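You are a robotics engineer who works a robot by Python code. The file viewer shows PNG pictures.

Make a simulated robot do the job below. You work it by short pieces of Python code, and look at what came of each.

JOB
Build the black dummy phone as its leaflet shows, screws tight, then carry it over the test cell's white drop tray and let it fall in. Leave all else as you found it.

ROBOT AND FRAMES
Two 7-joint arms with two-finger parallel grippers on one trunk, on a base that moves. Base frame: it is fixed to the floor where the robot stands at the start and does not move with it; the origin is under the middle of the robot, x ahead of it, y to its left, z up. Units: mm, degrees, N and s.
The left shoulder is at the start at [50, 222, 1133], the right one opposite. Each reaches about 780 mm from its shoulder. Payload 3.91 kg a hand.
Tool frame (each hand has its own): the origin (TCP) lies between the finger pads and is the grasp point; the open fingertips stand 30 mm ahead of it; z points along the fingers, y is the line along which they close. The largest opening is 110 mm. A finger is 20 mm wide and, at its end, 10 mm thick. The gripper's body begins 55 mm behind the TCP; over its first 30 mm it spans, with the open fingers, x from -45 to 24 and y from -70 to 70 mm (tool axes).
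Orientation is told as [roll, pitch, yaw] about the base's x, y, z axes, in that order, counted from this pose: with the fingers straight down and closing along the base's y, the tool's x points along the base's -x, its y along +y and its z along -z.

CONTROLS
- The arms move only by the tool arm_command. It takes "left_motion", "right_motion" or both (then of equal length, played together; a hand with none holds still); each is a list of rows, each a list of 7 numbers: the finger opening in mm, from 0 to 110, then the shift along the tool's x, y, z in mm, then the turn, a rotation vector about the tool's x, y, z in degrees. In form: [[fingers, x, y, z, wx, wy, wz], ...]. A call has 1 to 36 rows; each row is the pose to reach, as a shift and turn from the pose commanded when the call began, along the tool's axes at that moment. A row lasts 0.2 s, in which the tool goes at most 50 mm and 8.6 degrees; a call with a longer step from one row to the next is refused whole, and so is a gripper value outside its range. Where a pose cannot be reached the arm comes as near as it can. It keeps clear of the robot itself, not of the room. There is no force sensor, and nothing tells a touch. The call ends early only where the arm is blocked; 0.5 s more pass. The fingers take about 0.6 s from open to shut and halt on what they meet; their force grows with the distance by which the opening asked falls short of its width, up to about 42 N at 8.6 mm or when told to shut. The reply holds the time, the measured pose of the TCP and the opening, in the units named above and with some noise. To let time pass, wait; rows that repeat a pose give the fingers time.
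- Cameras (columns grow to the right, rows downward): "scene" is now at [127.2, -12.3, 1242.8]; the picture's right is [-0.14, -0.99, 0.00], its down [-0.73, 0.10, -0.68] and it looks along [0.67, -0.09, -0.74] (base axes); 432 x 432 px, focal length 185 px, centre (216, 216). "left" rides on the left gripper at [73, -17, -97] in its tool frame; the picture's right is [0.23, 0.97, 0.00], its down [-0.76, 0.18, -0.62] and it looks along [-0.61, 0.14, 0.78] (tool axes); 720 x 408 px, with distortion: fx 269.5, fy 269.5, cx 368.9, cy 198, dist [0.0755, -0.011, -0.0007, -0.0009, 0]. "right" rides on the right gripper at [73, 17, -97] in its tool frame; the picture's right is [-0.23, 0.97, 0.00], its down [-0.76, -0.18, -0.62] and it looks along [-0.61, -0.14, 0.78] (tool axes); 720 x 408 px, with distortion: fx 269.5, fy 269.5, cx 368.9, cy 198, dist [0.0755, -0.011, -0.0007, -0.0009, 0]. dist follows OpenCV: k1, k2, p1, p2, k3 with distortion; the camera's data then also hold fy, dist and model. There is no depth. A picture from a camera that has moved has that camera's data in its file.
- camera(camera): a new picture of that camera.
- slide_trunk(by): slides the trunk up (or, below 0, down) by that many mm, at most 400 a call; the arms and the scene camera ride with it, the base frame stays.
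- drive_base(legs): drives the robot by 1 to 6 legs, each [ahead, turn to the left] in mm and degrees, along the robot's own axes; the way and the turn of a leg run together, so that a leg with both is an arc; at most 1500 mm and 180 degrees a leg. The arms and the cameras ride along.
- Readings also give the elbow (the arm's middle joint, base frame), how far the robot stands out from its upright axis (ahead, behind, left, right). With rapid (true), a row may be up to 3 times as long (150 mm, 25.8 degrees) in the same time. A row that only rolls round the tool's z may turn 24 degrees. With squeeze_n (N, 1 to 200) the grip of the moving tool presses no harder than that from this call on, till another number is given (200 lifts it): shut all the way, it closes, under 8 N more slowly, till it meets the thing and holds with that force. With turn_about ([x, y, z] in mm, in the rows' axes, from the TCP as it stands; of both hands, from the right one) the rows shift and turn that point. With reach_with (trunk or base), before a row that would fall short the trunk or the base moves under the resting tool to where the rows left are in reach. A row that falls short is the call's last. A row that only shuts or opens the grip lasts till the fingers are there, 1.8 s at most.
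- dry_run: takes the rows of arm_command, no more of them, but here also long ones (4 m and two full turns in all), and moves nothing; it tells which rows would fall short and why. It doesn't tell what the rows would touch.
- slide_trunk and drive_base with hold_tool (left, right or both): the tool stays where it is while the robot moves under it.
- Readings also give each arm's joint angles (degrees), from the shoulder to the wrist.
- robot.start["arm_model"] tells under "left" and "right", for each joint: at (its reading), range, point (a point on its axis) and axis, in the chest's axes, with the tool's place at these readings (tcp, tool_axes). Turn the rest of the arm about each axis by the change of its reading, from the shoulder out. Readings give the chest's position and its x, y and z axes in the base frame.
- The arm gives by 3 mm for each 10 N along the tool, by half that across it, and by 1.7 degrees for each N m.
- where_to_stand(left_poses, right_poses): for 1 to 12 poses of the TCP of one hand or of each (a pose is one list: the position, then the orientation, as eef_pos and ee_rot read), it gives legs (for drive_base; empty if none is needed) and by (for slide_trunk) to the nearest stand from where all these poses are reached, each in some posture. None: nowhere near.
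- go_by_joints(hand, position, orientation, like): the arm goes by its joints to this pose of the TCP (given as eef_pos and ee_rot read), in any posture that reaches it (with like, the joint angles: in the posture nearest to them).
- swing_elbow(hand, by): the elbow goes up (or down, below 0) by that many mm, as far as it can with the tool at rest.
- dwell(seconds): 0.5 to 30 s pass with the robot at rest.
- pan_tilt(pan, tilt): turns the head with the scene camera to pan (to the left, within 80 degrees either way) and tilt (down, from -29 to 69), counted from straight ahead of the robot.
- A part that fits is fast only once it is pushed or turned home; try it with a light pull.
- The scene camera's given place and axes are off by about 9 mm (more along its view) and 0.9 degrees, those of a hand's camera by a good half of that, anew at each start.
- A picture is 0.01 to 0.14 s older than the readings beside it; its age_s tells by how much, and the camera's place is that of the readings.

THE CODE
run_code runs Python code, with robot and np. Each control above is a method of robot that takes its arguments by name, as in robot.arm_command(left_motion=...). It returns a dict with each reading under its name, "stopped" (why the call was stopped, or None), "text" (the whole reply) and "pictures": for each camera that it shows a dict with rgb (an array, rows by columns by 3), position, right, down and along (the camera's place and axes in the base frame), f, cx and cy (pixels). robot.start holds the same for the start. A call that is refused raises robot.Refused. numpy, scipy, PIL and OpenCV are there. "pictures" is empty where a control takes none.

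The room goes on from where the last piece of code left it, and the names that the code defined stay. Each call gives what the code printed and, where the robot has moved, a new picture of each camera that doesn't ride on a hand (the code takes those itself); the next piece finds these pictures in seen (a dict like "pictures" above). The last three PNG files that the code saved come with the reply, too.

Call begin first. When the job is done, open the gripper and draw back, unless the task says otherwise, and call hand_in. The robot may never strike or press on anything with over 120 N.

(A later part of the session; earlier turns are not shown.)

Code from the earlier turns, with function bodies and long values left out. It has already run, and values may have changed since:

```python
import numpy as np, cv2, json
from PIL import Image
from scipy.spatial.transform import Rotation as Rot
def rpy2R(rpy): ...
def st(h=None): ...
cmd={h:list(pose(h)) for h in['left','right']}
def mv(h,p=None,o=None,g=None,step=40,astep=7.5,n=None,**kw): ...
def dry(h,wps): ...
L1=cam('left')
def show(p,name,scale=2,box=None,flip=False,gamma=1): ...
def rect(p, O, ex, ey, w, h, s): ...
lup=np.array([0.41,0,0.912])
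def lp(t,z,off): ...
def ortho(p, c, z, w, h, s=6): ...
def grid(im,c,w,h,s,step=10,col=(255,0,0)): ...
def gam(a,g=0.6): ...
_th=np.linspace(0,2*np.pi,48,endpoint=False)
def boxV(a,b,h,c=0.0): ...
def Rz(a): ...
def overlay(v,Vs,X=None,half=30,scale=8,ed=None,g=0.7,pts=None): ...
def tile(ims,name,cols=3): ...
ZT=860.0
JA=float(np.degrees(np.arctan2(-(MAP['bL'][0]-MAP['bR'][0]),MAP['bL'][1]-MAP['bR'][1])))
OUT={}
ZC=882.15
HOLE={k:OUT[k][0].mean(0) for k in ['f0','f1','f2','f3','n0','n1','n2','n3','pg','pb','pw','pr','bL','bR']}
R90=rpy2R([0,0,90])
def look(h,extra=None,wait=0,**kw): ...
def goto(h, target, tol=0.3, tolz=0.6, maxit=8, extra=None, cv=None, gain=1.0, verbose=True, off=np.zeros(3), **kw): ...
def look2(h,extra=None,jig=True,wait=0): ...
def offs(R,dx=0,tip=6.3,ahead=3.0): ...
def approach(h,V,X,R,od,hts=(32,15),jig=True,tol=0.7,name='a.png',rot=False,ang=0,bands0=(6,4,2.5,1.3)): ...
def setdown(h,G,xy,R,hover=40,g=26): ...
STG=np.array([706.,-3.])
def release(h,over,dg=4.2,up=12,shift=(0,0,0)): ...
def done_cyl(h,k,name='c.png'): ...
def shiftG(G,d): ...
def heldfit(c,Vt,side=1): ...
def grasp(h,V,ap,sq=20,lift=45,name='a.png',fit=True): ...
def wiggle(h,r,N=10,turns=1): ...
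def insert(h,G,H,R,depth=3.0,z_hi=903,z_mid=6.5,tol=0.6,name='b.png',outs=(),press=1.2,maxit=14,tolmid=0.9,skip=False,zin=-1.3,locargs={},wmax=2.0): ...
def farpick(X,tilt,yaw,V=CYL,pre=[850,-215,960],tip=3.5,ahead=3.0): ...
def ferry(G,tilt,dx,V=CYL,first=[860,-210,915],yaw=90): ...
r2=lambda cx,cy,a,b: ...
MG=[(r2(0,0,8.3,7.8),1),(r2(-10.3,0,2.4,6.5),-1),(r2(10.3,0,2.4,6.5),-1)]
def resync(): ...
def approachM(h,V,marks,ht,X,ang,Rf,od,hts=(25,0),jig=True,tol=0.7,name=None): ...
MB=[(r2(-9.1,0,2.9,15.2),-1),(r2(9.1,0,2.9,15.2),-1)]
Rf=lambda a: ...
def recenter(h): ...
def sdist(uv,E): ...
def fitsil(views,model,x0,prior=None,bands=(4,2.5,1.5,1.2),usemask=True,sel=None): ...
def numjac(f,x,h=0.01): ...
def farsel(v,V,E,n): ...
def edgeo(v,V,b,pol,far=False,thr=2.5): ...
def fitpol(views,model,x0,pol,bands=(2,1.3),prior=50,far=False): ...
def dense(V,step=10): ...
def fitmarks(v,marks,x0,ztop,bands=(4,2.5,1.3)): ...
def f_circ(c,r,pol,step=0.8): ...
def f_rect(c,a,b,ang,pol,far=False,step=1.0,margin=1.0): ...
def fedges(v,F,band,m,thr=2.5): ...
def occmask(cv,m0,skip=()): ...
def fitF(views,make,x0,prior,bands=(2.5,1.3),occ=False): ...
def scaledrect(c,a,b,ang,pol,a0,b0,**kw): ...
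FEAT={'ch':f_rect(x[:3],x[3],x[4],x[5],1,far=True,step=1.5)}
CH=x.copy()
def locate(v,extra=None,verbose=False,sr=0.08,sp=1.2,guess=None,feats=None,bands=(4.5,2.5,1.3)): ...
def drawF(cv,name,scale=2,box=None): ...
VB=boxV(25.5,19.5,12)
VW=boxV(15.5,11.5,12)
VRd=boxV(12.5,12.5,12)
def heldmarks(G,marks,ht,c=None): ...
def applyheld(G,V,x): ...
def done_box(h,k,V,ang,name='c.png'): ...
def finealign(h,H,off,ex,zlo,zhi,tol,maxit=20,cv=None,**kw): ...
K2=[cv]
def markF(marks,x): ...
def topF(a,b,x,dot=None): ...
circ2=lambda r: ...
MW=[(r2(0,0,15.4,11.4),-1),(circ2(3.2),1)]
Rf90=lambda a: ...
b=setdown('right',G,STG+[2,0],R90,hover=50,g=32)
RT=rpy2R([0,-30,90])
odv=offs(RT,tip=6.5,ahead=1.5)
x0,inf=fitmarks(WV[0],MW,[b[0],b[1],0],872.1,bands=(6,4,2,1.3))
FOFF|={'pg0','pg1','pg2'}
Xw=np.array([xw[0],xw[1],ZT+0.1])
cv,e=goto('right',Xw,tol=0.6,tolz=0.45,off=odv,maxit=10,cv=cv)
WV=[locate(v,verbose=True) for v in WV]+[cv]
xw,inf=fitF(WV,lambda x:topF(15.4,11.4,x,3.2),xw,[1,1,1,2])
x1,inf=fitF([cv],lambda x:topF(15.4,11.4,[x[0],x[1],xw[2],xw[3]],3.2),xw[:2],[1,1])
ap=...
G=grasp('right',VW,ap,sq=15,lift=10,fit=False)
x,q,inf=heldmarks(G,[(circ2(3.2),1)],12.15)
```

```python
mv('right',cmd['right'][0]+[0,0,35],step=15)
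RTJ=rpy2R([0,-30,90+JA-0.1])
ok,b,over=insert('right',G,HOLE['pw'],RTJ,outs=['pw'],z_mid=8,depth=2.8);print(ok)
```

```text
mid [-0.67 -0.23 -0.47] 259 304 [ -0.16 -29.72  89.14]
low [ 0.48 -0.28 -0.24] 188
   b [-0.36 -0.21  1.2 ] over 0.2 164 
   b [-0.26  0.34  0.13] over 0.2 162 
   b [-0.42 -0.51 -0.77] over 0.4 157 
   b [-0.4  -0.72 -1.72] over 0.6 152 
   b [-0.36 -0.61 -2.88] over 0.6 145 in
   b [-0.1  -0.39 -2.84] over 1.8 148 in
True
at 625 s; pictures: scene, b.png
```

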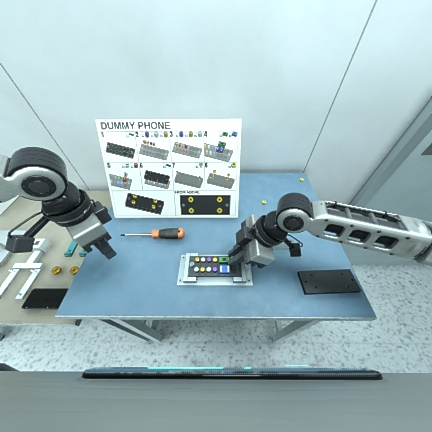

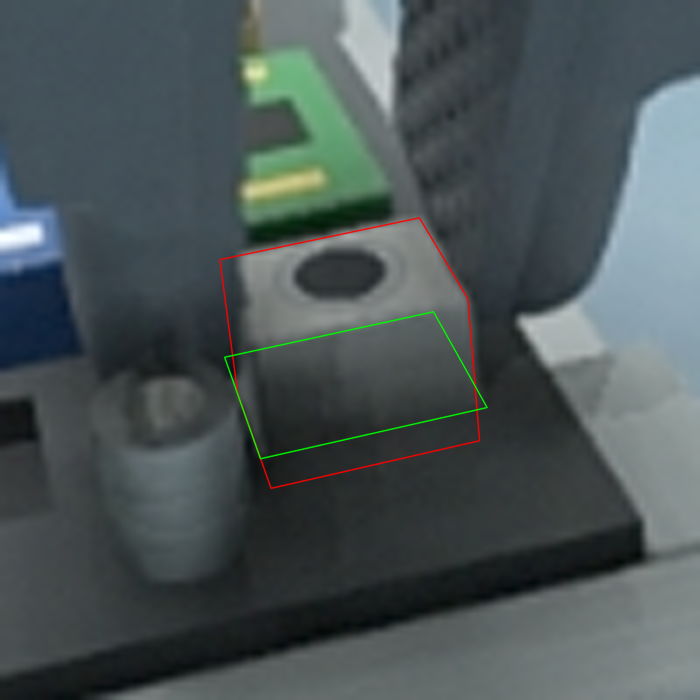

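```python
release('right',over);mv('right',g=110)
cv=done_box('right','pw',VW,JA)
K2=[cv]
for p,o in [([636,-40,945],[0,0,90]),([645,-20,950],[0,0,10])]:
    mv('right',p,o);K2.append(look('right',wait=0.5,verbose=True))
x,inf=fitF(K2,lambda x:topF(15.4,11.4,x,3.2),[*HOLE['pw'][:2],ZC+9.1,JA],[1,1,2,2]);print('white',x,HOLE['pw'],inf['inl'],inf['n'])
xd,inf=fitF(K2,lambda x:[f_circ(x[:3],x[3],1,0.6) if False else dict(f_circ([0,0,0],3.2,1,0.6),X=f_circ([0,0,0],3.2,1,0.6)['X']*x[3]/3.2+x[:3])],[*x[:3],3.2],[1,1,1,1]);print('dot',xd,inf['inl'],inf['n'])
FEAT['wdot']=dict(f_circ(xd[:3],xd[3],1,0.6),top=True)
F=f_rect(CH[:3],CH[3],CH[4],CH[5],-1,step=1.0);k=F['N'][:,1]<-0.9;FEAT['chR']=dict(X=F['X'][k],N=F['N'][k],pol=-1,far=False,near=True,small=True)
for v in K2[:2]: locate(v,verbose=True)
mv('right',[700,-90,955],Rf(17.6),g=30)
ap=approach('right',VRd,[721.8,-103.5,ZT],Rf(17.6),np.array([0,0,35.]),hts=(22,0),jig=False,tol=1.2,rot=True,ang=17.6,name=None,bands0=(4,3,2,1.3))
tile(ap['ims'],'a.png',2)
```

```text
open 19.4
loc [650.28 -47.54 955.56] [ -0.07 -29.69  89.09] vs meas [-0.04  0.2   0.06 -0.11  0.03  0.  ] n 390 349 med 0.09 sd [0.09 0.08 0.1 ] {'ch': 165, 'pr': 48, 'bL': 20, 'bR': 19, 'bLo': 15, 'bRo': 31, 'pb0': 46, 'pb1': 46}
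loc [636.26 -40.27 947.1 ] [-0.03 -0.01 90.19] vs meas [-1.22  1.03 -0.    0.01 -0.03 -0.01] n 340 316 med 0.08 sd [0.09 0.08 0.11] {'ch': 147, 'pr': 48, 'bR': 19, 'bRo': 34, 'pb0': 46, 'pb1': 46}
loc [645.26 -19.65 952.68] [-0.07  0.27 10.03] vs meas [-1.08  0.29 -0.32 -0.18  0.04 -0.07] n 346 318 med 0.11 sd [0.09 0.08 0.07] {'ch': 112, 'pr': 39, 'bL': 20, 'bR': 19, 'bLo': 27, 'bRo': 37, 'pb0': 46, 'pb1': 46}
white [650.8  -38.81 891.37  -1.28] [650.77 -38.73 882.15] 218 303
dot [650.81 -38.74 891.52   3.32] 99 99
loc [650.31 -47.84 955.8 ] [ -0.02 -29.66  89.06] vs meas [-0.01 -0.09  0.3  -0.14  0.07  0.  ] n 479 409 med 0.11 sd [0.1  0.06 0.09] {'ch': 163, 'pr': 48, 'bL': 20, 'bR': 19, 'bLo': 15, 'bRo': 31, 'pb0': 46, 'pb1': 46, 'wdot': 34, 'chR': 57}
loc [636.3  -40.36 947.3 ] [ 0.04  0.04 90.16] vs meas [-1.18  0.95  0.2  -0.04  0.04 -0.04] n 431 400 med 0.08 sd [0.09 0.08 0.1 ] {'ch': 147, 'pr': 48, 'bR': 19, 'bRo': 34, 'pb0': 46, 'pb1': 46, 'wdot': 34, 'chR': 57}
 dz 22 part [ 722.1  -102.47   19.01] e [-1.63  1.86  0.1 ] pts 66 88 88 jig 0
 dz 0 part [ 721.02 -102.99   19.18] e [-0.03 -1.25 -1.62] pts 58 96 96 jig 0
 dz 0 part [ 721.54 -102.5    18.87] e [-0.33  0.17 -0.1 ] pts 74 98 98 jig 0
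at 639 s; pictures: scene, c.png, a.png
```

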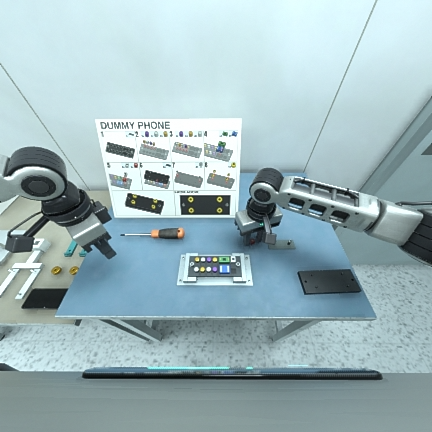

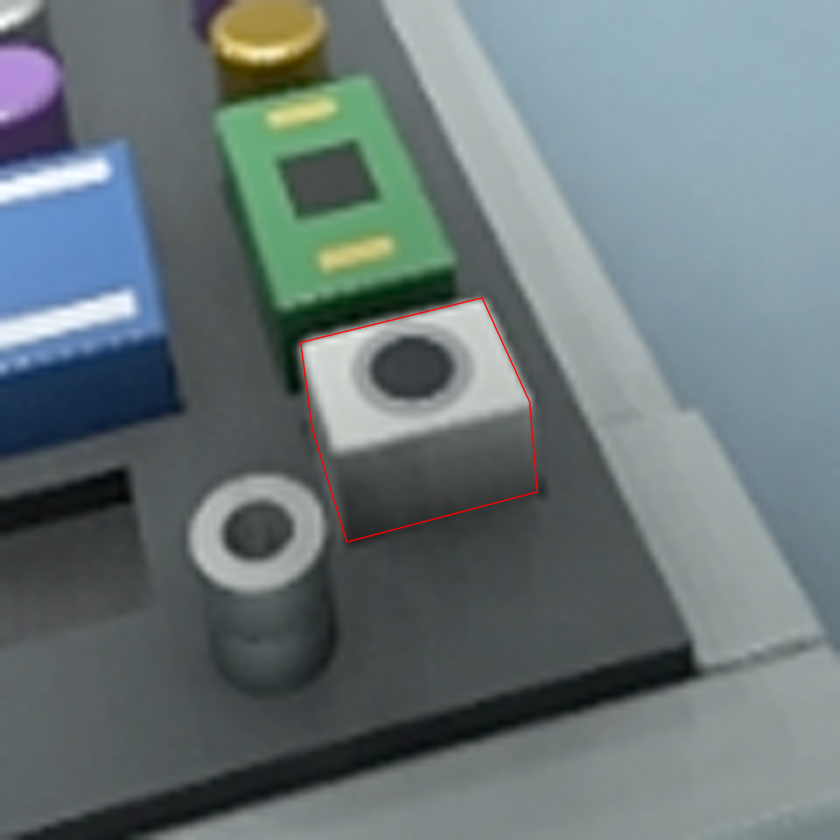

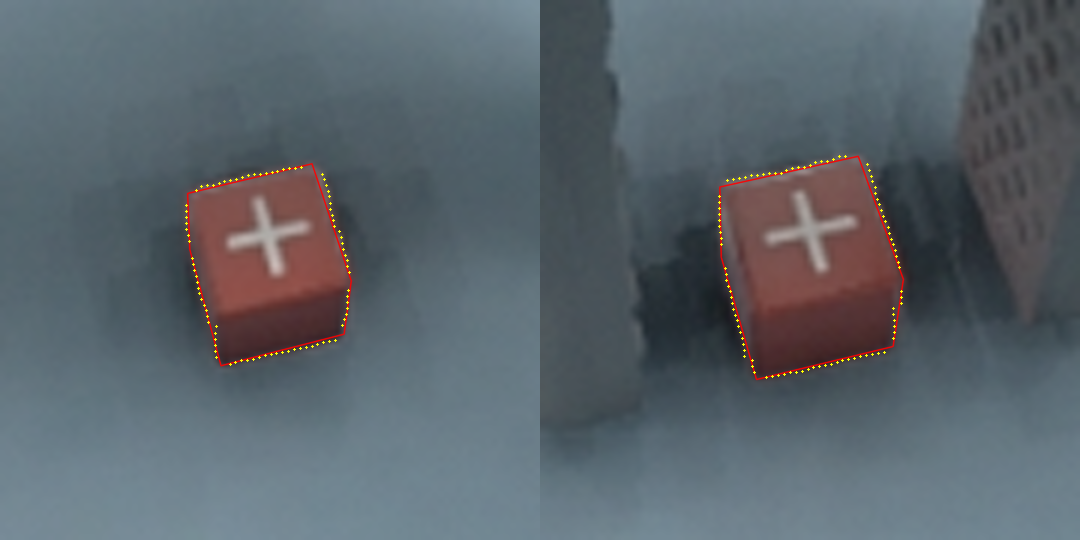

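```python
VRd=boxV(12.9,12.9,12)
G=grasp('right',VRd,ap,fit=False,name=None)
assert 11<G['c']['open']<14
b=setdown('right',G,STG+[2,0],R90,hover=45,g=30)
WV=[]
mv('right',[b[0]-8,b[1]-12,930],R90,g=50);WV.append(look('right',verbose=True))
mv('right',np.array([b[0],b[1],ZT+20])-RT@odv,RT,g=32);WV.append(look('right',verbose=True))
mr=lambda x:boxV(12.9,12.9,12.1)@Rz(x[3]).T+x[:3]
xr,inf=fitsil(WV,mr,[b[0],b[1],ZT,0],prior=[3,3,.2,3]);print(xr,inf['inl'],inf['n'])
Xw=np.array([xr[0],xr[1],ZT+0.1])
cv,e=goto('right',Xw+[0,0,8],tol=1.0,tolz=1,off=odv,verbose=False,maxit=3)
cv,e=goto('right',Xw,tol=0.6,tolz=0.45,off=odv,maxit=10,cv=cv)
WV.append(cv)
xr,inf=fitsil(WV,mr,xr,prior=[3,3,.2,3],bands=(2,1.3));print(xr,inf['inl'],inf['n'],inf['sd'])
def crossF(x):
    Fs=[]
    for a,bb in[(7.9,1.35),(1.35,7.9)]:
        F=f_rect([0,0,0],a,bb,0,-1,step=0.5,margin=0.5);k=np.abs(F['X']).max(1)>1.6;F['X']=F['X'][k]@Rz(x[3]).T+x[:3];F['N']=F['N'][k]@Rz(x[3]).T;Fs.append(F)
    return Fs
xc,inf=fitF(WV,crossF,[xr[0],xr[1],872.25,xr[3]],[1,1,1,2],bands=(1.5,1.2));print('cross',xc,inf['inl'],inf['n'],inf['sd'])
tile([overlay(v,mr(xr),half=27,scale=10) for v in WV],'a.png',3)
```

```text
off before closing [ 0.27  0.26 35.1 ]
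opening 12.2
set down at [709.63  -3.56 860.72]
loc [702.4  -14.03 931.55] [ 0.03  0.37 90.13] vs meas [-0.9   1.17 -0.35 -0.27  0.03 -0.07] n 318 278 med 0.13 sd [0.06 0.11 0.17] {'ch': 55, 'pr': 47, 'bR': 19, 'bRo': 37, 'pb0': 46, 'pb1': 46, 'wdot': 34, 'chR': 34}
loc [709.72 -11.49 917.94] [ -0.21 -30.09  90.35] vs meas [-0.76  0.12 -1.06 -0.01 -0.01 -0.06] n 250 214 med 0.12 sd [0.06 0.11 0.13] {'ch': 24, 'pr': 26, 'bL': 20, 'bR': 13, 'bLo': 19, 'bRo': 22, 'pb0': 46, 'pb1': 46, 'wdot': 34}
[709.1   -3.09 859.68  -1.11] 144 184
  it 0 e [-0.5  -0.1  -7.77] inl 218 292
  it 1 e [-1.12  1.42 -0.13] inl 140 213
  it 2 e [ 1.15  0.26 -0.12] inl 198 310
  it 3 e [ 0.52  0.39 -0.64] inl 194 311
  it 4 e [ 0.45  0.22 -0.77] inl 198 311
  it 5 e [ 0.49 -1.03  0.07] inl 195 301
  it 6 e [-0.48  0.23  0.39] inl 201 312
[709.52  -2.98 859.43   0.23] 192 286 [0.03 0.07 0.06 0.32]
cross [709.36  -3.19 872.35  -0.11] 77 96 [0.06 0.11 0.11 0.85]
at 656 s; pictures: scene, a.png
```

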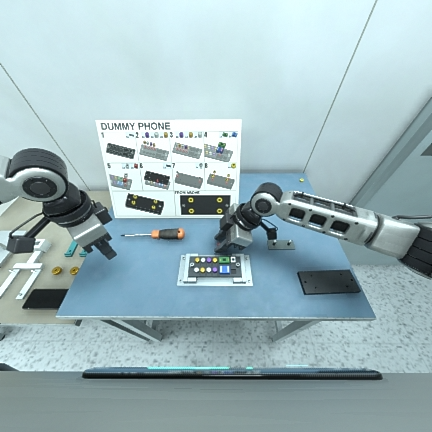

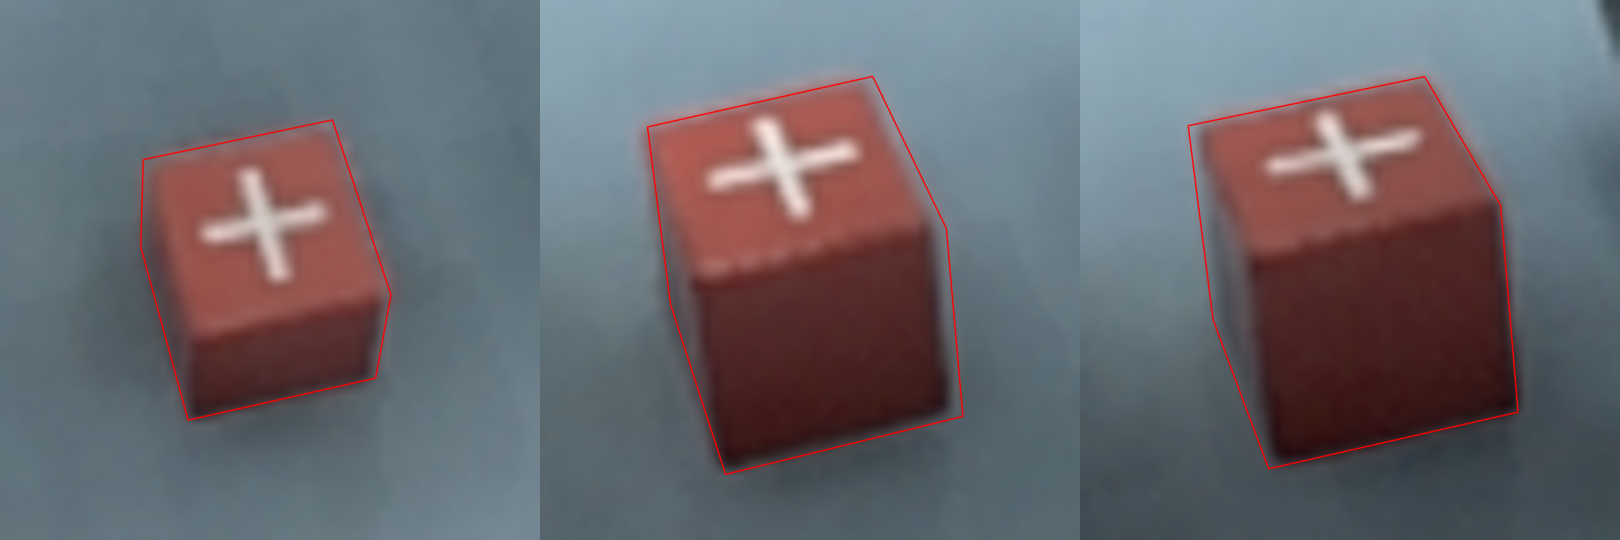

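```python
VRd=boxV(12.5,12.5,12)
ap=dict(X=np.array([709.5,-3.1,860.0]),a=0.0,cv=cv,ims=[overlay(cv,VRd+[709.5,-3.1,860],half=27,scale=10)])
G=grasp('right',VRd,ap,sq=15,lift=10,fit=False)
assert 11<G['c']['open']<13.5
mv('right',cmd['right'][0]+[0,0,35],step=15)
ok,b,over=insert('right',G,HOLE['pr'],RTJ,outs=['pr'],z_mid=8,depth=2.8);print(ok)
```

```text
off before closing [11.22  0.08 36.24]
opening 12.5
mid [ 0.61 -0.22 -0.13] 152 179 [  0.28 -30.21  89.07]
low [0.13 0.19 0.06] 136
   b [-0.   -0.16  0.7 ] over -0.0 128 
   b [-0.12 -0.25  0.7 ] over 1.1 128 
   b [-0.34  0.25  1.03] over 1.4 135 
   b [ 0.08 -0.54  0.13] over 0.6 121 wiggle 1.2
   b [ 0.2   0.49 -1.34] over 0.2 129 
   b [ 0.06  0.21 -2.56] over 0.1 114 in
   b [-0.07  0.03 -2.77] over 1.1 111 in
   b [-0.04  0.11 -2.85] over 2.2 112 in
True
at 669 s; pictures: scene, a.png, b.png
```

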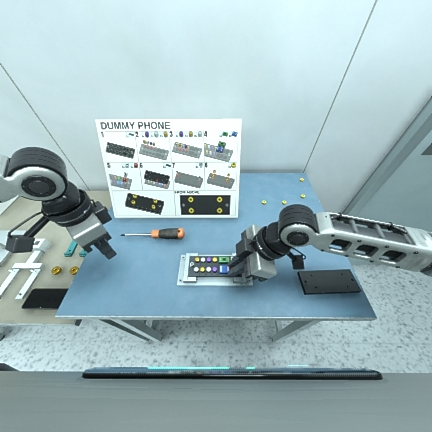

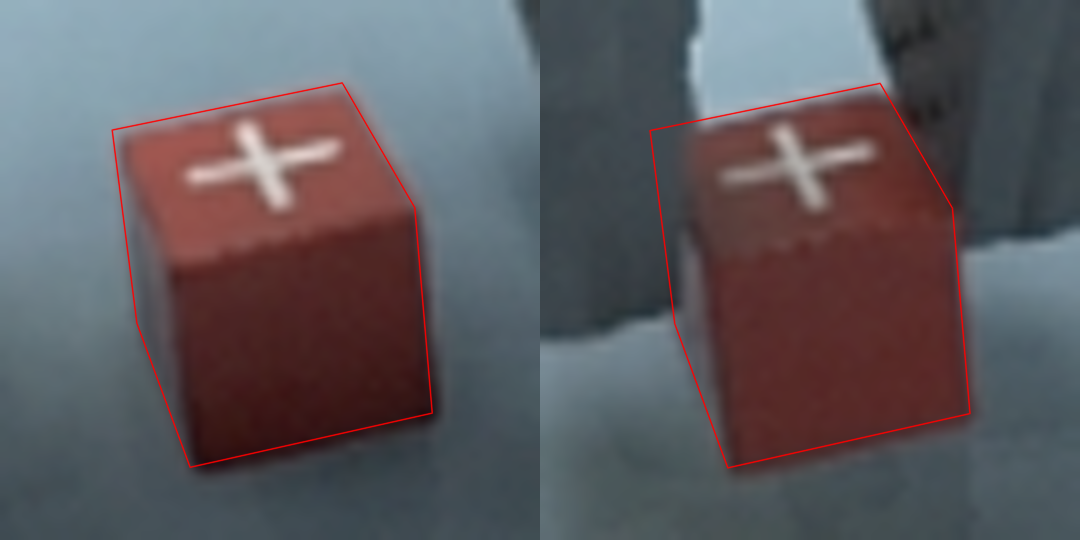

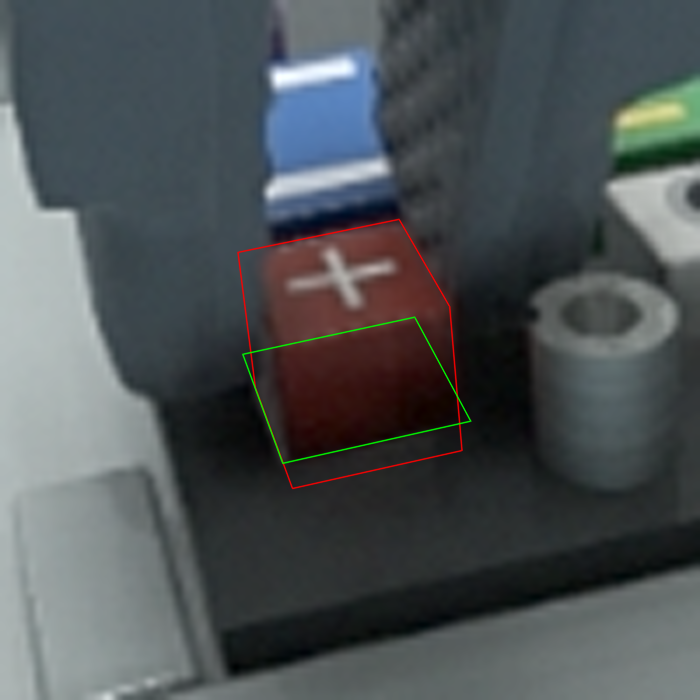

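```python
release('right',over);mv('right',g=110)
cv=done_box('right','pr',VRd,JA,name='c.png')
K3=[cv]
for p,o in [([636,-10,950],[0,0,90]),([640,5,950],[0,0,0]),([625,5,945],[0,-35,0]),([640,20,950],[0,0,-60])]:
    t=dry('right',[(p,o)])
    if 'every row' not in t: print(t);continue
    mv('right',p,o);K3.append(look('right',wait=0.5,verbose=True))
xc,inf=fitF(K3,crossF,[*HOLE['pr'][:2],891.4,JA],[1,1,2,2],bands=(2,1.2));print('red',xc,HOLE['pr'],inf['inl'],inf['n'],inf['sd'])
def circF(x,r0=5.5,pol=-1):
    F=f_circ([0,0,0],r0,pol);F['X']=F['X']*x[3]/r0+x[:3];return [F]
for k in ['f0','f1','f2','f3','n0','n1','n2','n3']:
    x,inf=fitF(K3,circF,[*HOLE[k][:2],892,5.6],[1,1,2,.5]);print(k,x-[*HOLE[k][:2],0,0],inf['inl'],inf['n'])
show(K3[2],'a.png',4,(230,0,560,220),flip=True);show(K3[3],'b.png',4,(200,0,560,240),flip=True);
```

```text
open 16.2
loc [619.14 -46.71 951.95] [ -0.26 -29.79  89.41] vs meas [ 0.34 -1.05 -0.65 -0.01 -0.05 -0.02] n 318 262 med 0.13 sd [0.12 0.08 0.13] {'ch': 68, 'bL': 20, 'bR': 12, 'bLo': 14, 'bRo': 21, 'pb0': 46, 'pb1': 46, 'wdot': 34, 'chR': 57}
loc [637.38 -11.41 951.88] [-0.14  0.04 90.25] vs meas [-1.78 -0.19 -0.42  0.16 -0.14  0.05] n 488 420 med 0.11 sd [0.13 0.05 0.07] {'ch': 213, 'bL': 20, 'bR': 19, 'bLo': 18, 'bRo': 35, 'pb0': 46, 'pb1': 46, 'wdot': 34, 'chR': 57}
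loc [639.44   5.1  952.32] [0.1  0.21 0.24] vs meas [-0.83 -0.37  0.02  0.2   0.01  0.14] n 344 315 med 0.09 sd [0.08 0.08 0.06] {'ch': 112, 'bL': 20, 'bR': 19, 'bLo': 30, 'bRo': 37, 'pb0': 46, 'pb1': 46, 'wdot': 34}
loc [624.98   4.79 947.57] [ -0.12 -35.04   0.26] vs meas [-0.17  0.92 -0.23  0.06  0.16  0.21] n 297 280 med 0.07 sd [0.09 0.05 0.03] {'ch': 77, 'bL': 20, 'bR': 19, 'bLo': 30, 'bRo': 25, 'pb0': 46, 'pb1': 46, 'wdot': 34}
loc [640.77  20.11 952.87] [  0.12   0.15 -60.  ] vs meas [-1.06 -0.08 -0.13  0.05  0.    0.1 ] n 409 391 med 0.09 sd [0.08 0.06 0.08] {'ch': 186, 'bL': 20, 'bR': 19, 'bLo': 37, 'bRo': 21, 'pb0': 46, 'pb1': 46, 'wdot': 34}
red [621.07 -38.4  891.27  -0.42] [620.81 -38.42 882.15] 154 160 [0.03 0.03 0.04 0.46]
f0 [  0.38   0.47 890.99   5.78] 141 183
f1 [ -0.02   0.47 891.03   5.78] 181 215
f2 [ -0.15   0.4  891.21   5.95] 166 198
f3 [ -0.03   0.31 891.16   5.74] 134 196
n0 [  0.06   0.51 890.93   5.73] 141 202
n1 [  0.11   0.49 891.17   5.65] 137 209
n2 [  0.43   0.32 891.03   5.7 ] 155 211
n3 [  0.19   0.26 891.23   5.92] 186 211
at 683 s; pictures: scene, c.png, a.png, b.png
```

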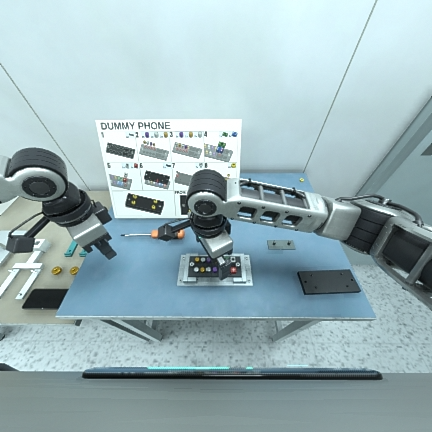

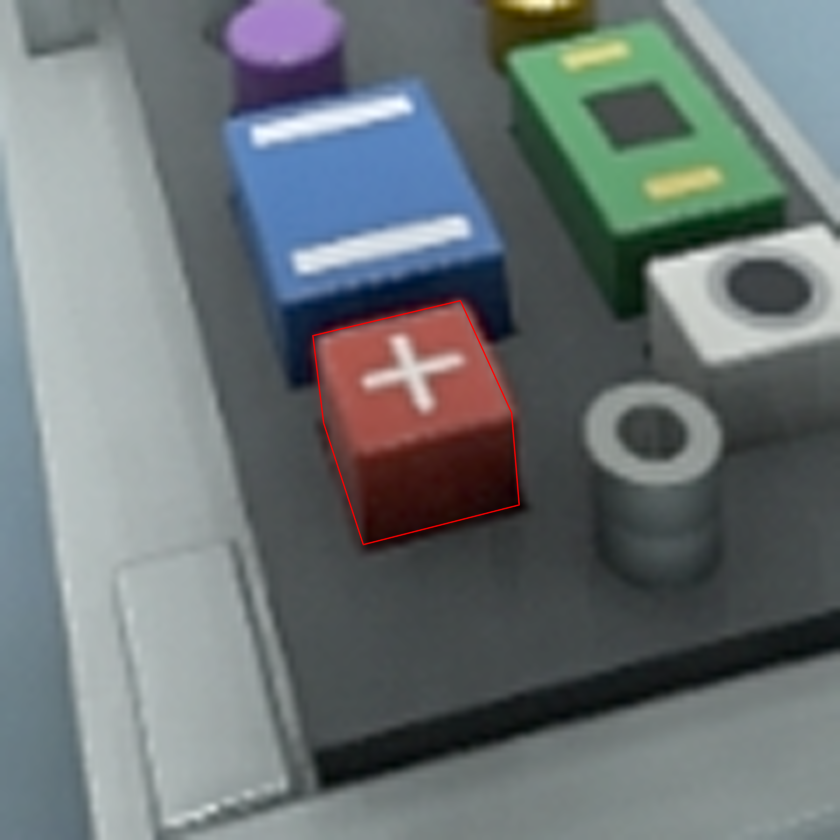

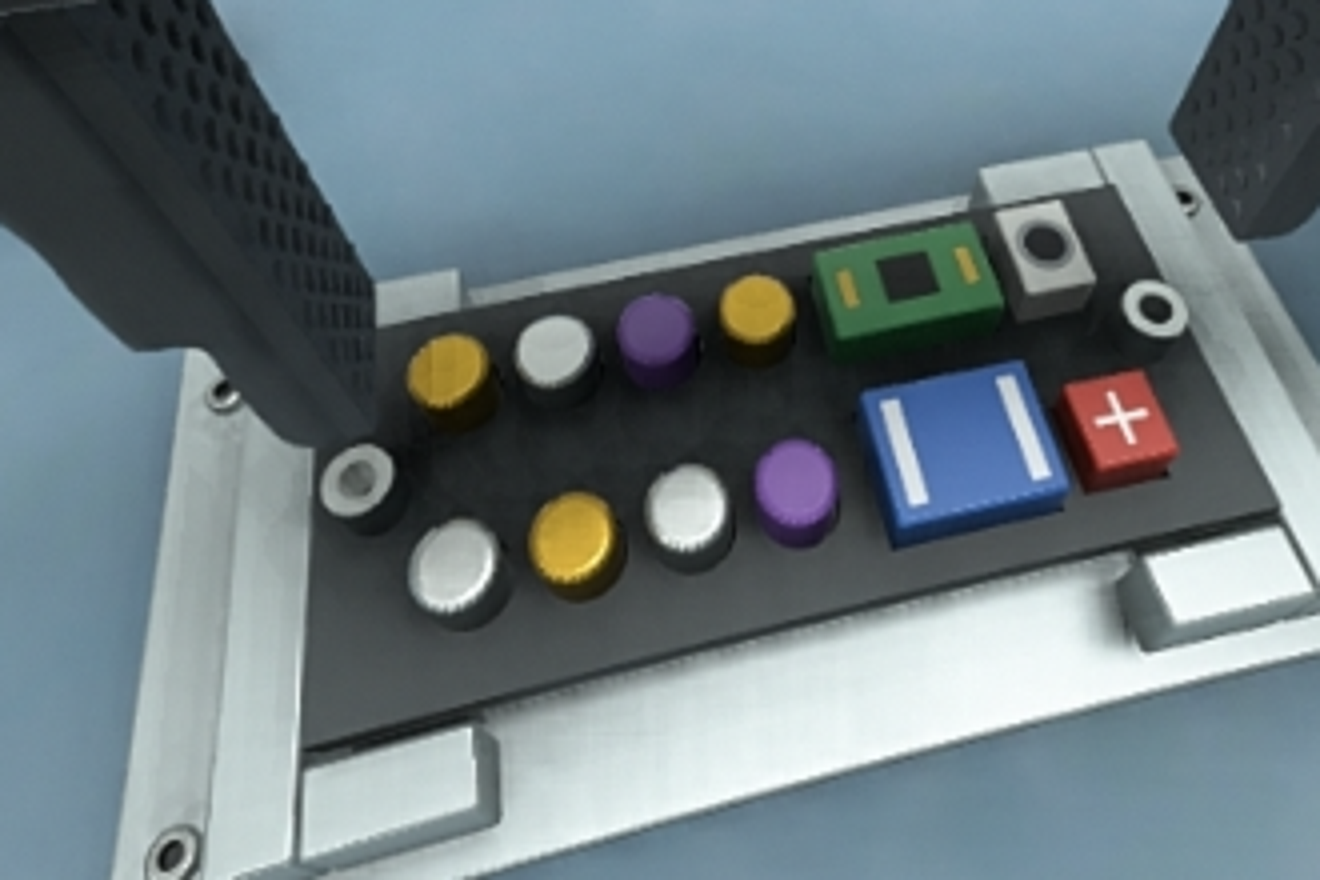

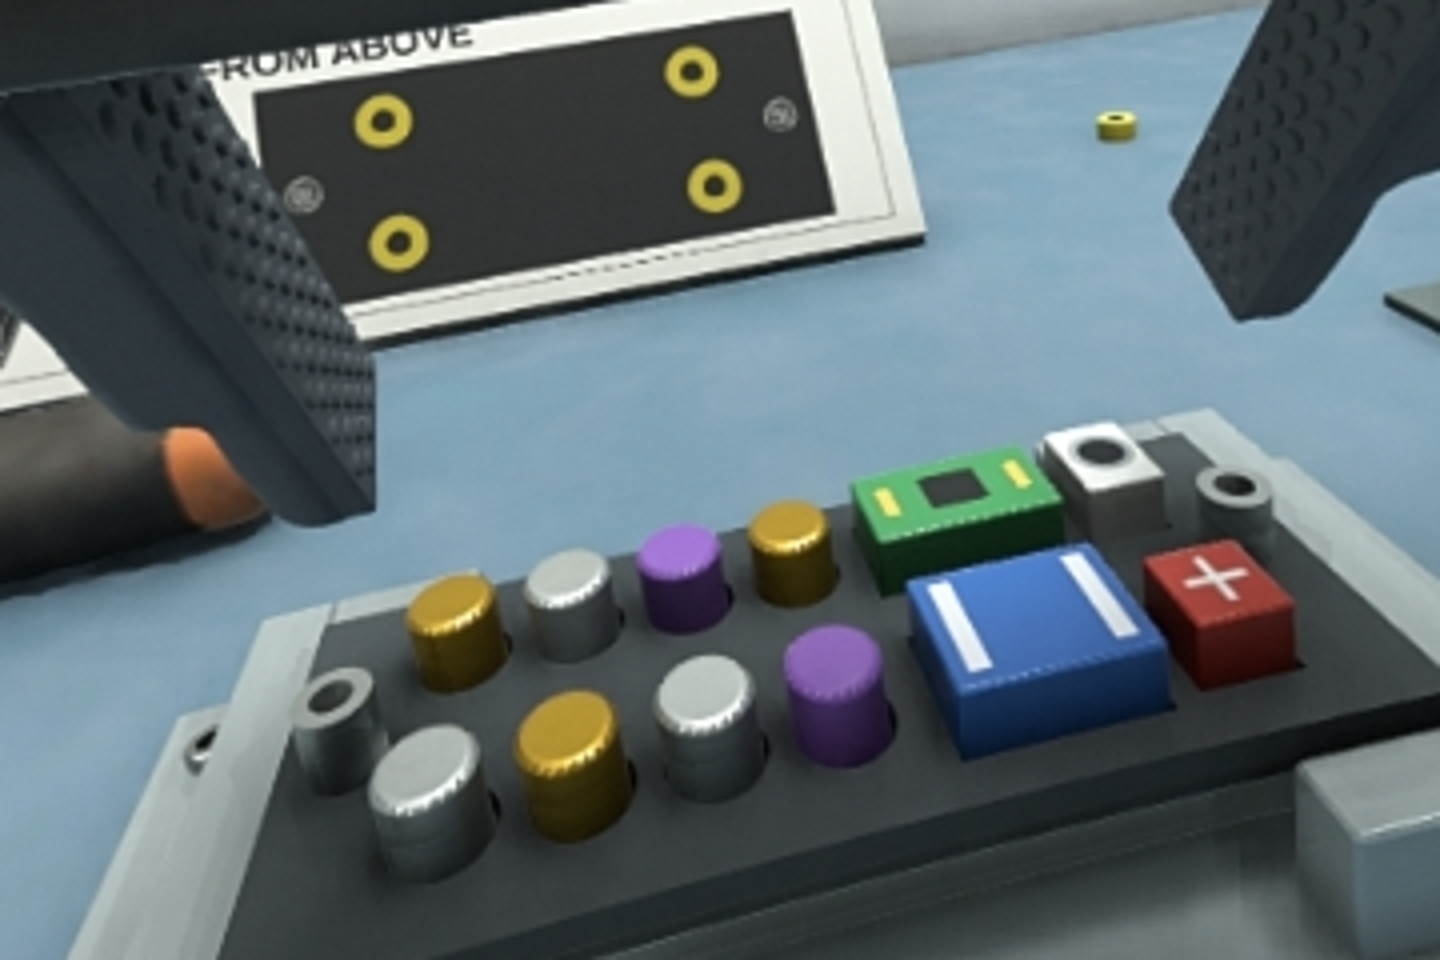

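```python
mv('right',[640,-100,985],[0,0,0])
COV=[]
for p,o in [([620,-270,965],[0,0,0]),([600,-280,960],[0,0,90]),([610,-260,960],[0,0,45]),([600,-250,945],[0,-40,60]),([610,-290,965],[0,0,-50])]:
    t=dry('right',[(p,o)])
    if 'every row' not in t: print(t);continue
    mv('right',p,o);COV.append(look2('right',jig=False,wait=0.5))
c0=(595,-278)
tile([grid(gam(ortho(COV[i],c0,873,180,90,5)),c0,180,90,5,10) for i in (0,1,2)],'a.png',1)
show(COV[3],'b.png',4,(180,0,540,230),flip=True,gamma=0.6);
Image.fromarray(rect(L1,lp(135,960,0),[0,-1,0],-lup,215,110,5)).save('c.png')
```

```text
at 699 s; pictures: scene, a.png, b.png, c.png
```

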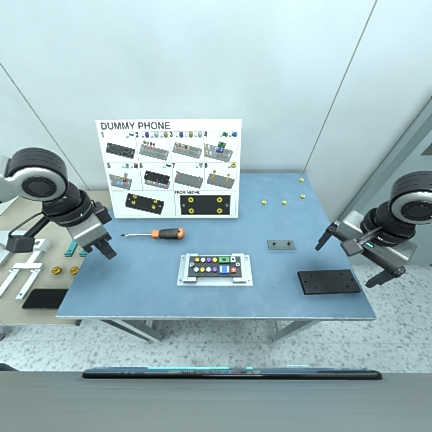

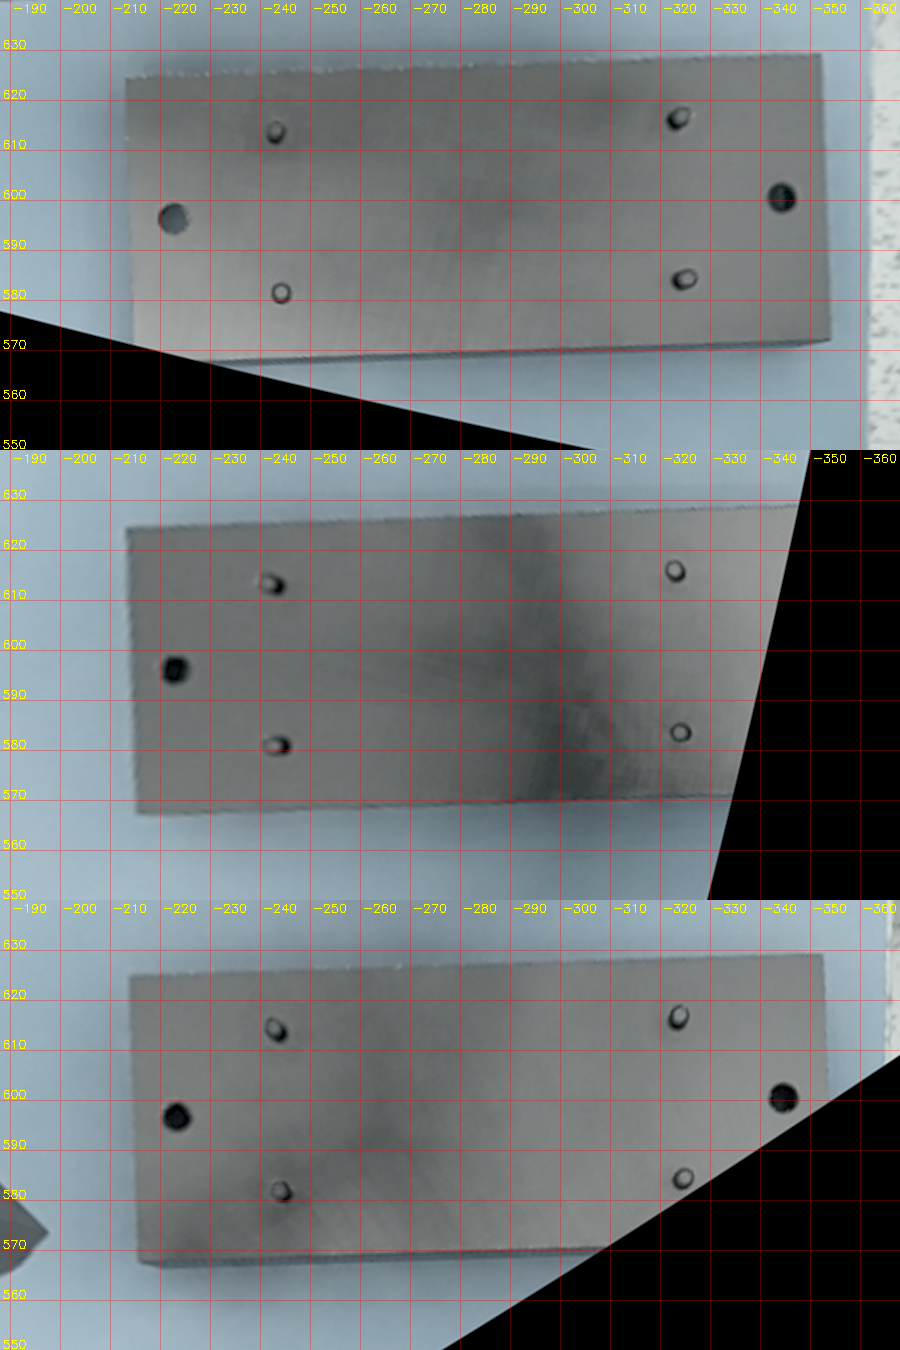

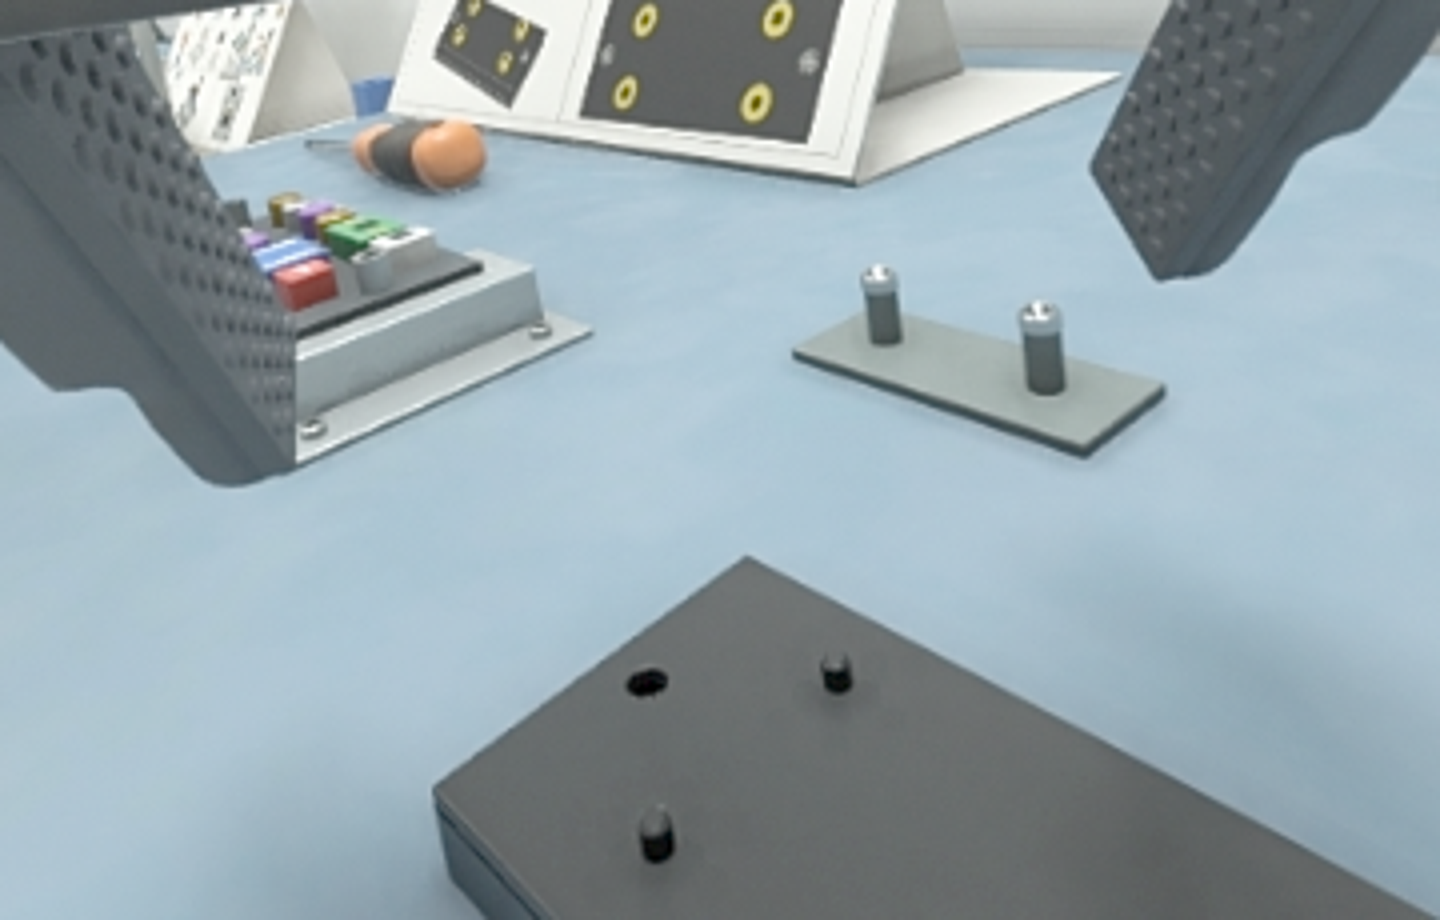

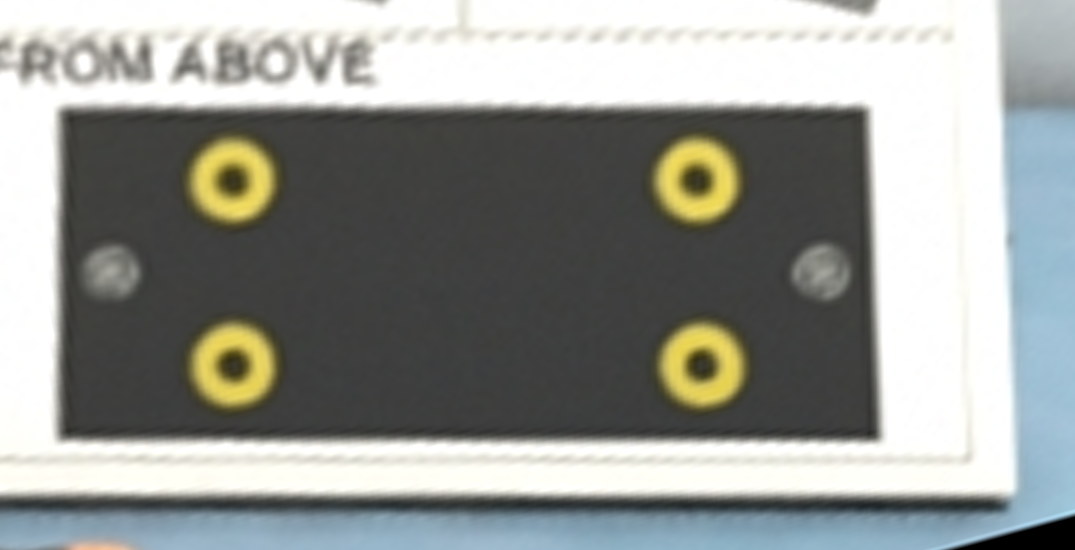

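```python
def place(Fs,x):
    Rm=Rot.from_euler('zxy',[x[3],x[4] if len(x)>4 else 0,x[5] if len(x)>4 else 0],degrees=True).as_matrix()
    out=[]
    for F in Fs:
        F=dict(F);F['X']=F['X']@Rm.T+np.array(x[:3]);F['N']=F['N']@Rm.T;out.append(F)
    return out
def coverF(a=58,b=140,r=3.0,hy=61):
    Fs=[scaledrect([0,0,0],a,b,0,1,58,140,far=True,step=1.5)]
    for s in(-1,1):
        F=f_circ([0,0,0],3.0,1,0.6);F['X']=F['X']*r/3+[0,s*hy,0];Fs.append(F)
    return Fs
for v in COV[:3]+COV[4:]:
    x,inf=fitF([v],lambda x:place(coverF(r=x[4]),x[:4]),[598.2,-283.5,872.6,1.9,3.0],[3,3,3,2,.5],bands=(4,2,1.3));print(x,inf['inl'],inf['n'],inf['sd'])
x,inf=fitF(K3,lambda x:[scaledrect(x[:3],x[3],x[4],x[5],-1,82,196,step=2.)],[636.3,10,863,82,196,JA],[3,3,2,3,3,1],bands=(5,3,2,1.3));print('plate',x,inf['inl'],inf['n'],inf['sd']);PL=x
tile([grid(gam(ortho(K3[i],(636,10),863,220,110,6),0.9),(636,10),220,110,6,10) for i in (1,2)],'a.png',1)
```

```text
[ 598.09 -283.52  872.86    2.07    2.92] 177 217 [0.05 0.05 0.1  0.04 0.04]
[ 597.99 -284.02  872.91    1.96    2.8 ] 233 236 [0.03 0.11 0.13 0.03 0.06]
[ 598.7  -284.1   871.98    1.82    2.99] 206 211 [0.04 0.03 0.07 0.03 0.03]
[ 599.03 -284.85  872.39    1.83    2.86] 228 231 [0.02 0.1  0.13 0.03 0.05]
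plate [637.54  10.69 861.98  85.54 198.9   -0.57] 484 610 [0.03 0.03 0.09 0.07 0.13 0.02]
at 699 s; pictures: a.png
```

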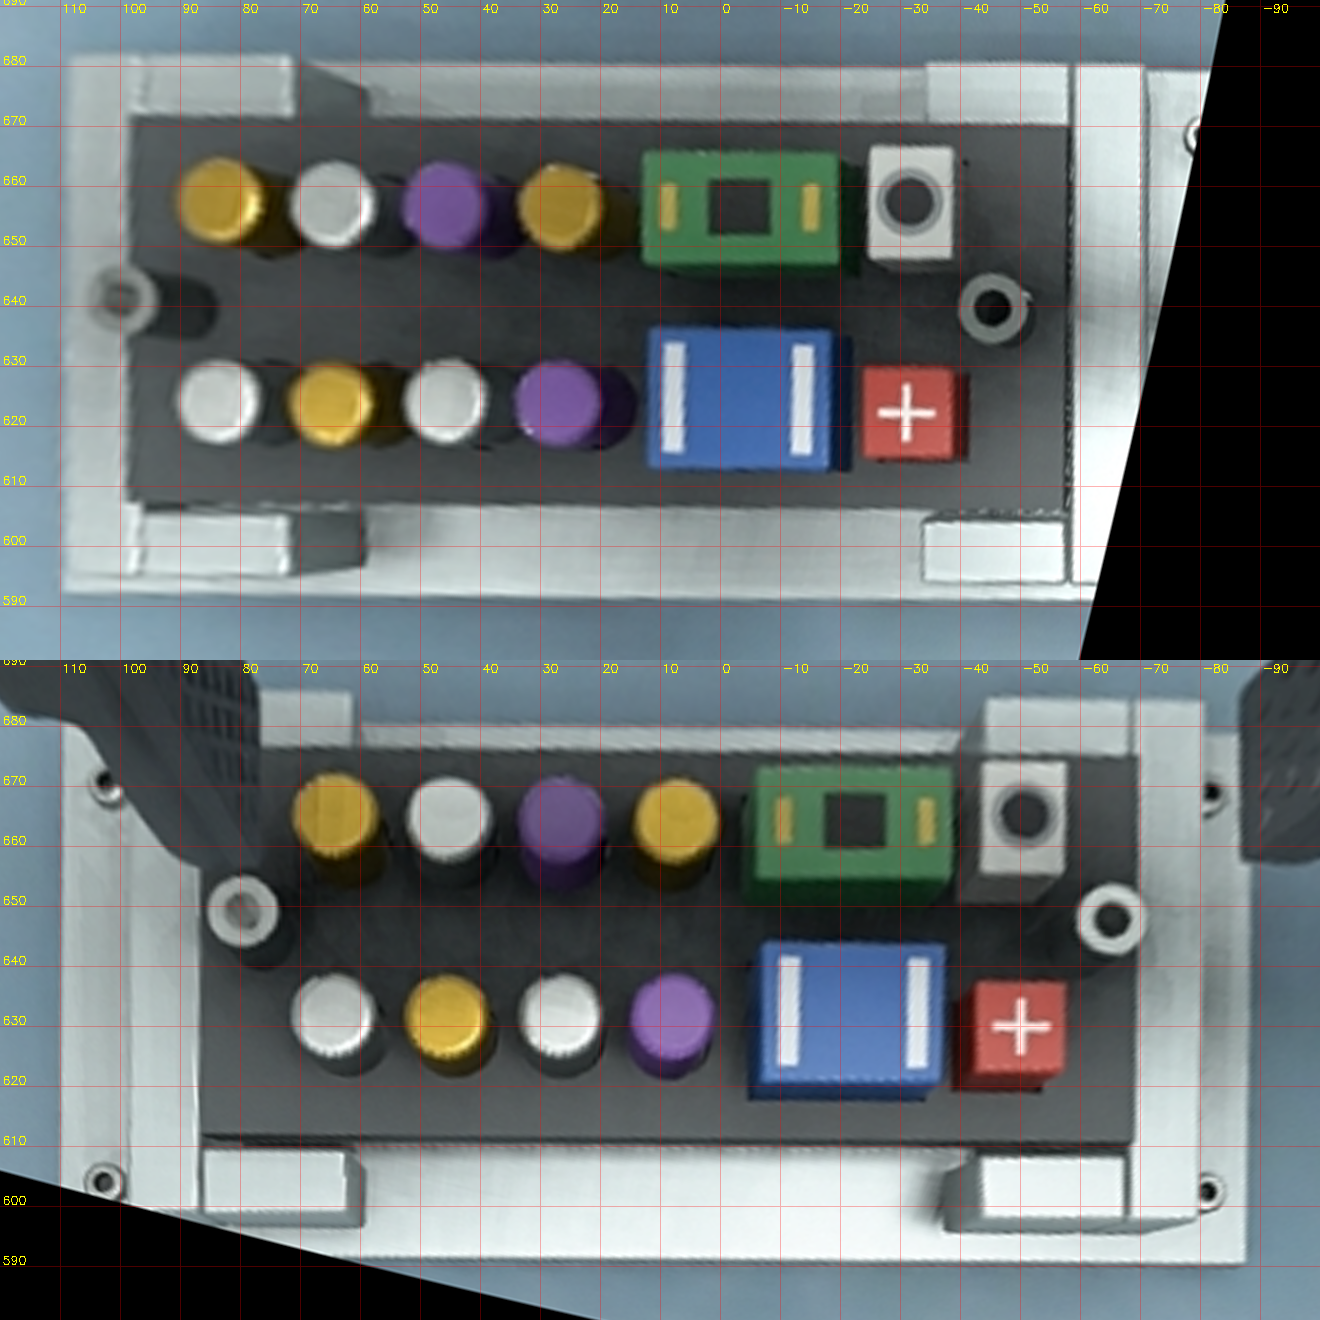

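```python
x,inf=fitF(K3,lambda x:[scaledrect(x[:3],x[3],x[4],x[5],-1,88,198,step=2.,far=True)],[635.7,11,863,88.4,198,JA],[3,3,2,3,3,1],bands=(2.5,1.3));print('plate',x,inf['inl'],inf['n'],inf['sd']);PL=x
JIG={'plate':f_rect(PL[:3],PL[3],PL[4],PL[5],-1,far=True,step=1.5)}
for k in ['sBL','sBR','sFL','sFR']:
    x,inf=fitF(K3,lambda x:circF(x,1.5,1),[*(OUT[k][0].mean(0)+[-.3,.6,0]),1.5],[1,1,.3,.2],bands=(2,1.3));print(k,x,x[:3]-OUT[k][0].mean(0),inf['inl'],inf['n'])
    JIG[k]=f_circ(x[:3],x[3],1,0.6)
for v in K3[1:]: locate(v,feats=JIG,verbose=True);print('   chassis-based',v['tool'][0])
VC=boxV(58,140,12.6)
Rc=rpy2R([0,0,91.9]);odc=np.array([-20,0,34.3])
Xc=np.array([598.4,-284.1,ZT]);ac=1.9
mv('right',[600,-300,960],Rc,g=80)
bias=np.zeros(3)
for dz in (22,0,0,0):
    Rc=rpy2R([0,0,90+ac]);mv('right',Xc+[0,0,dz]-Rc@odc+bias,Rc,step=20);cv=look2('right',jig=False)
    x,inf=fitF([cv],lambda x:place(coverF(),x),[Xc[0],Xc[1],872.6,ac],[3,3,.3,2],bands=(4,2,1.3));Xc[:2]=x[:2];ac=x[3]
    p,Rt=cv['tool'];e=Xc+[0,0,dz]-(p+Rt@odc);bias+=0.7*(cmd['right'][0]+Rc@odc-(p+Rt@odc)-bias);print(dz,x,inf['inl'],inf['n'],e)
    if dz==0 and np.abs(e).max()<1.0: break
show(cv,'b.png',2,flip=True,gamma=0.7);st('right')
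```

```text
plate [635.85  10.67 861.8   89.06 199.14  -0.54] 696 781 [0.02 0.03 0.08 0.05 0.12 0.02]
sBL [669.31 101.69 865.33   1.45] [-0.69  0.81 -0.14] 19 25
sBR [667.79 -80.55 865.26   1.49] [-0.55  0.43  0.03] 20 20
sFL [603.21 101.23 866.69   1.66] [-1.03 -0.35  1.33] 16 19
sFR [601.97 -79.97 865.26   1.51] [-0.47  0.26  0.01] 20 22
loc [637.57  -8.98 951.87] [-0.01  0.66 90.25] vs meas [-1.59  2.25 -0.43 -0.46 -0.02  0.05] n 283 236 med 0.13 sd [0.13 0.44 0.09] {'plate': 274, 'sBL': 9}
   chassis-based [637.38 -11.41 951.88]
loc [639.54   5.51 952.37] [-0.06  0.28  0.23] vs meas [-0.73  0.04  0.07  0.04  0.08  0.13] n 199 192 med 0.09 sd [0.15 0.19 0.05] {'plate': 157, 'sBR': 15, 'sFL': 12, 'sFR': 15}
   chassis-based [639.44   5.1  952.32]
loc [624.98   4.93 947.38] [ -0.24 -35.13   0.27] vs meas [-0.17  1.06 -0.42 -0.03  0.07  0.15] n 127 111 med 0.06 sd [0.17 0.22 0.06] {'plate': 100, 'sBL': 15, 'sFR': 12}
   chassis-based [624.98   4.79 947.57]
loc [640.75  20.61 953.  ] [  0.08   0.04 -59.97] vs meas [-1.08  0.42 -0.   -0.06 -0.01  0.13] n 283 264 med 0.09 sd [0.13 0.28 0.08] {'plate': 283}
   chassis-based [640.77  20.11 952.87]
22 [ 598.55 -284.23  871.21    1.78] 183 206 [-0.77  1.76 -2.51]
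0 [ 598.66 -284.34  871.88    1.98] 148 173 [ 0.52  0.03 -1.63]
0 [ 599.52 -284.17  872.36    1.91] 145 169 [-0.84 -0.01 -0.87]
right W [ 601.14 -304.38  895.5 ] rpy [ 0.1 -0.1 91.7] open 82.4 q [52.8, 76.6, -84.8, 126.0, 64.1, -70.5, -38.6] elb [ 427.16 -508.36 1190.7 ]
t 706.4 stopped None
at 706 s; pictures: scene, b.png
```

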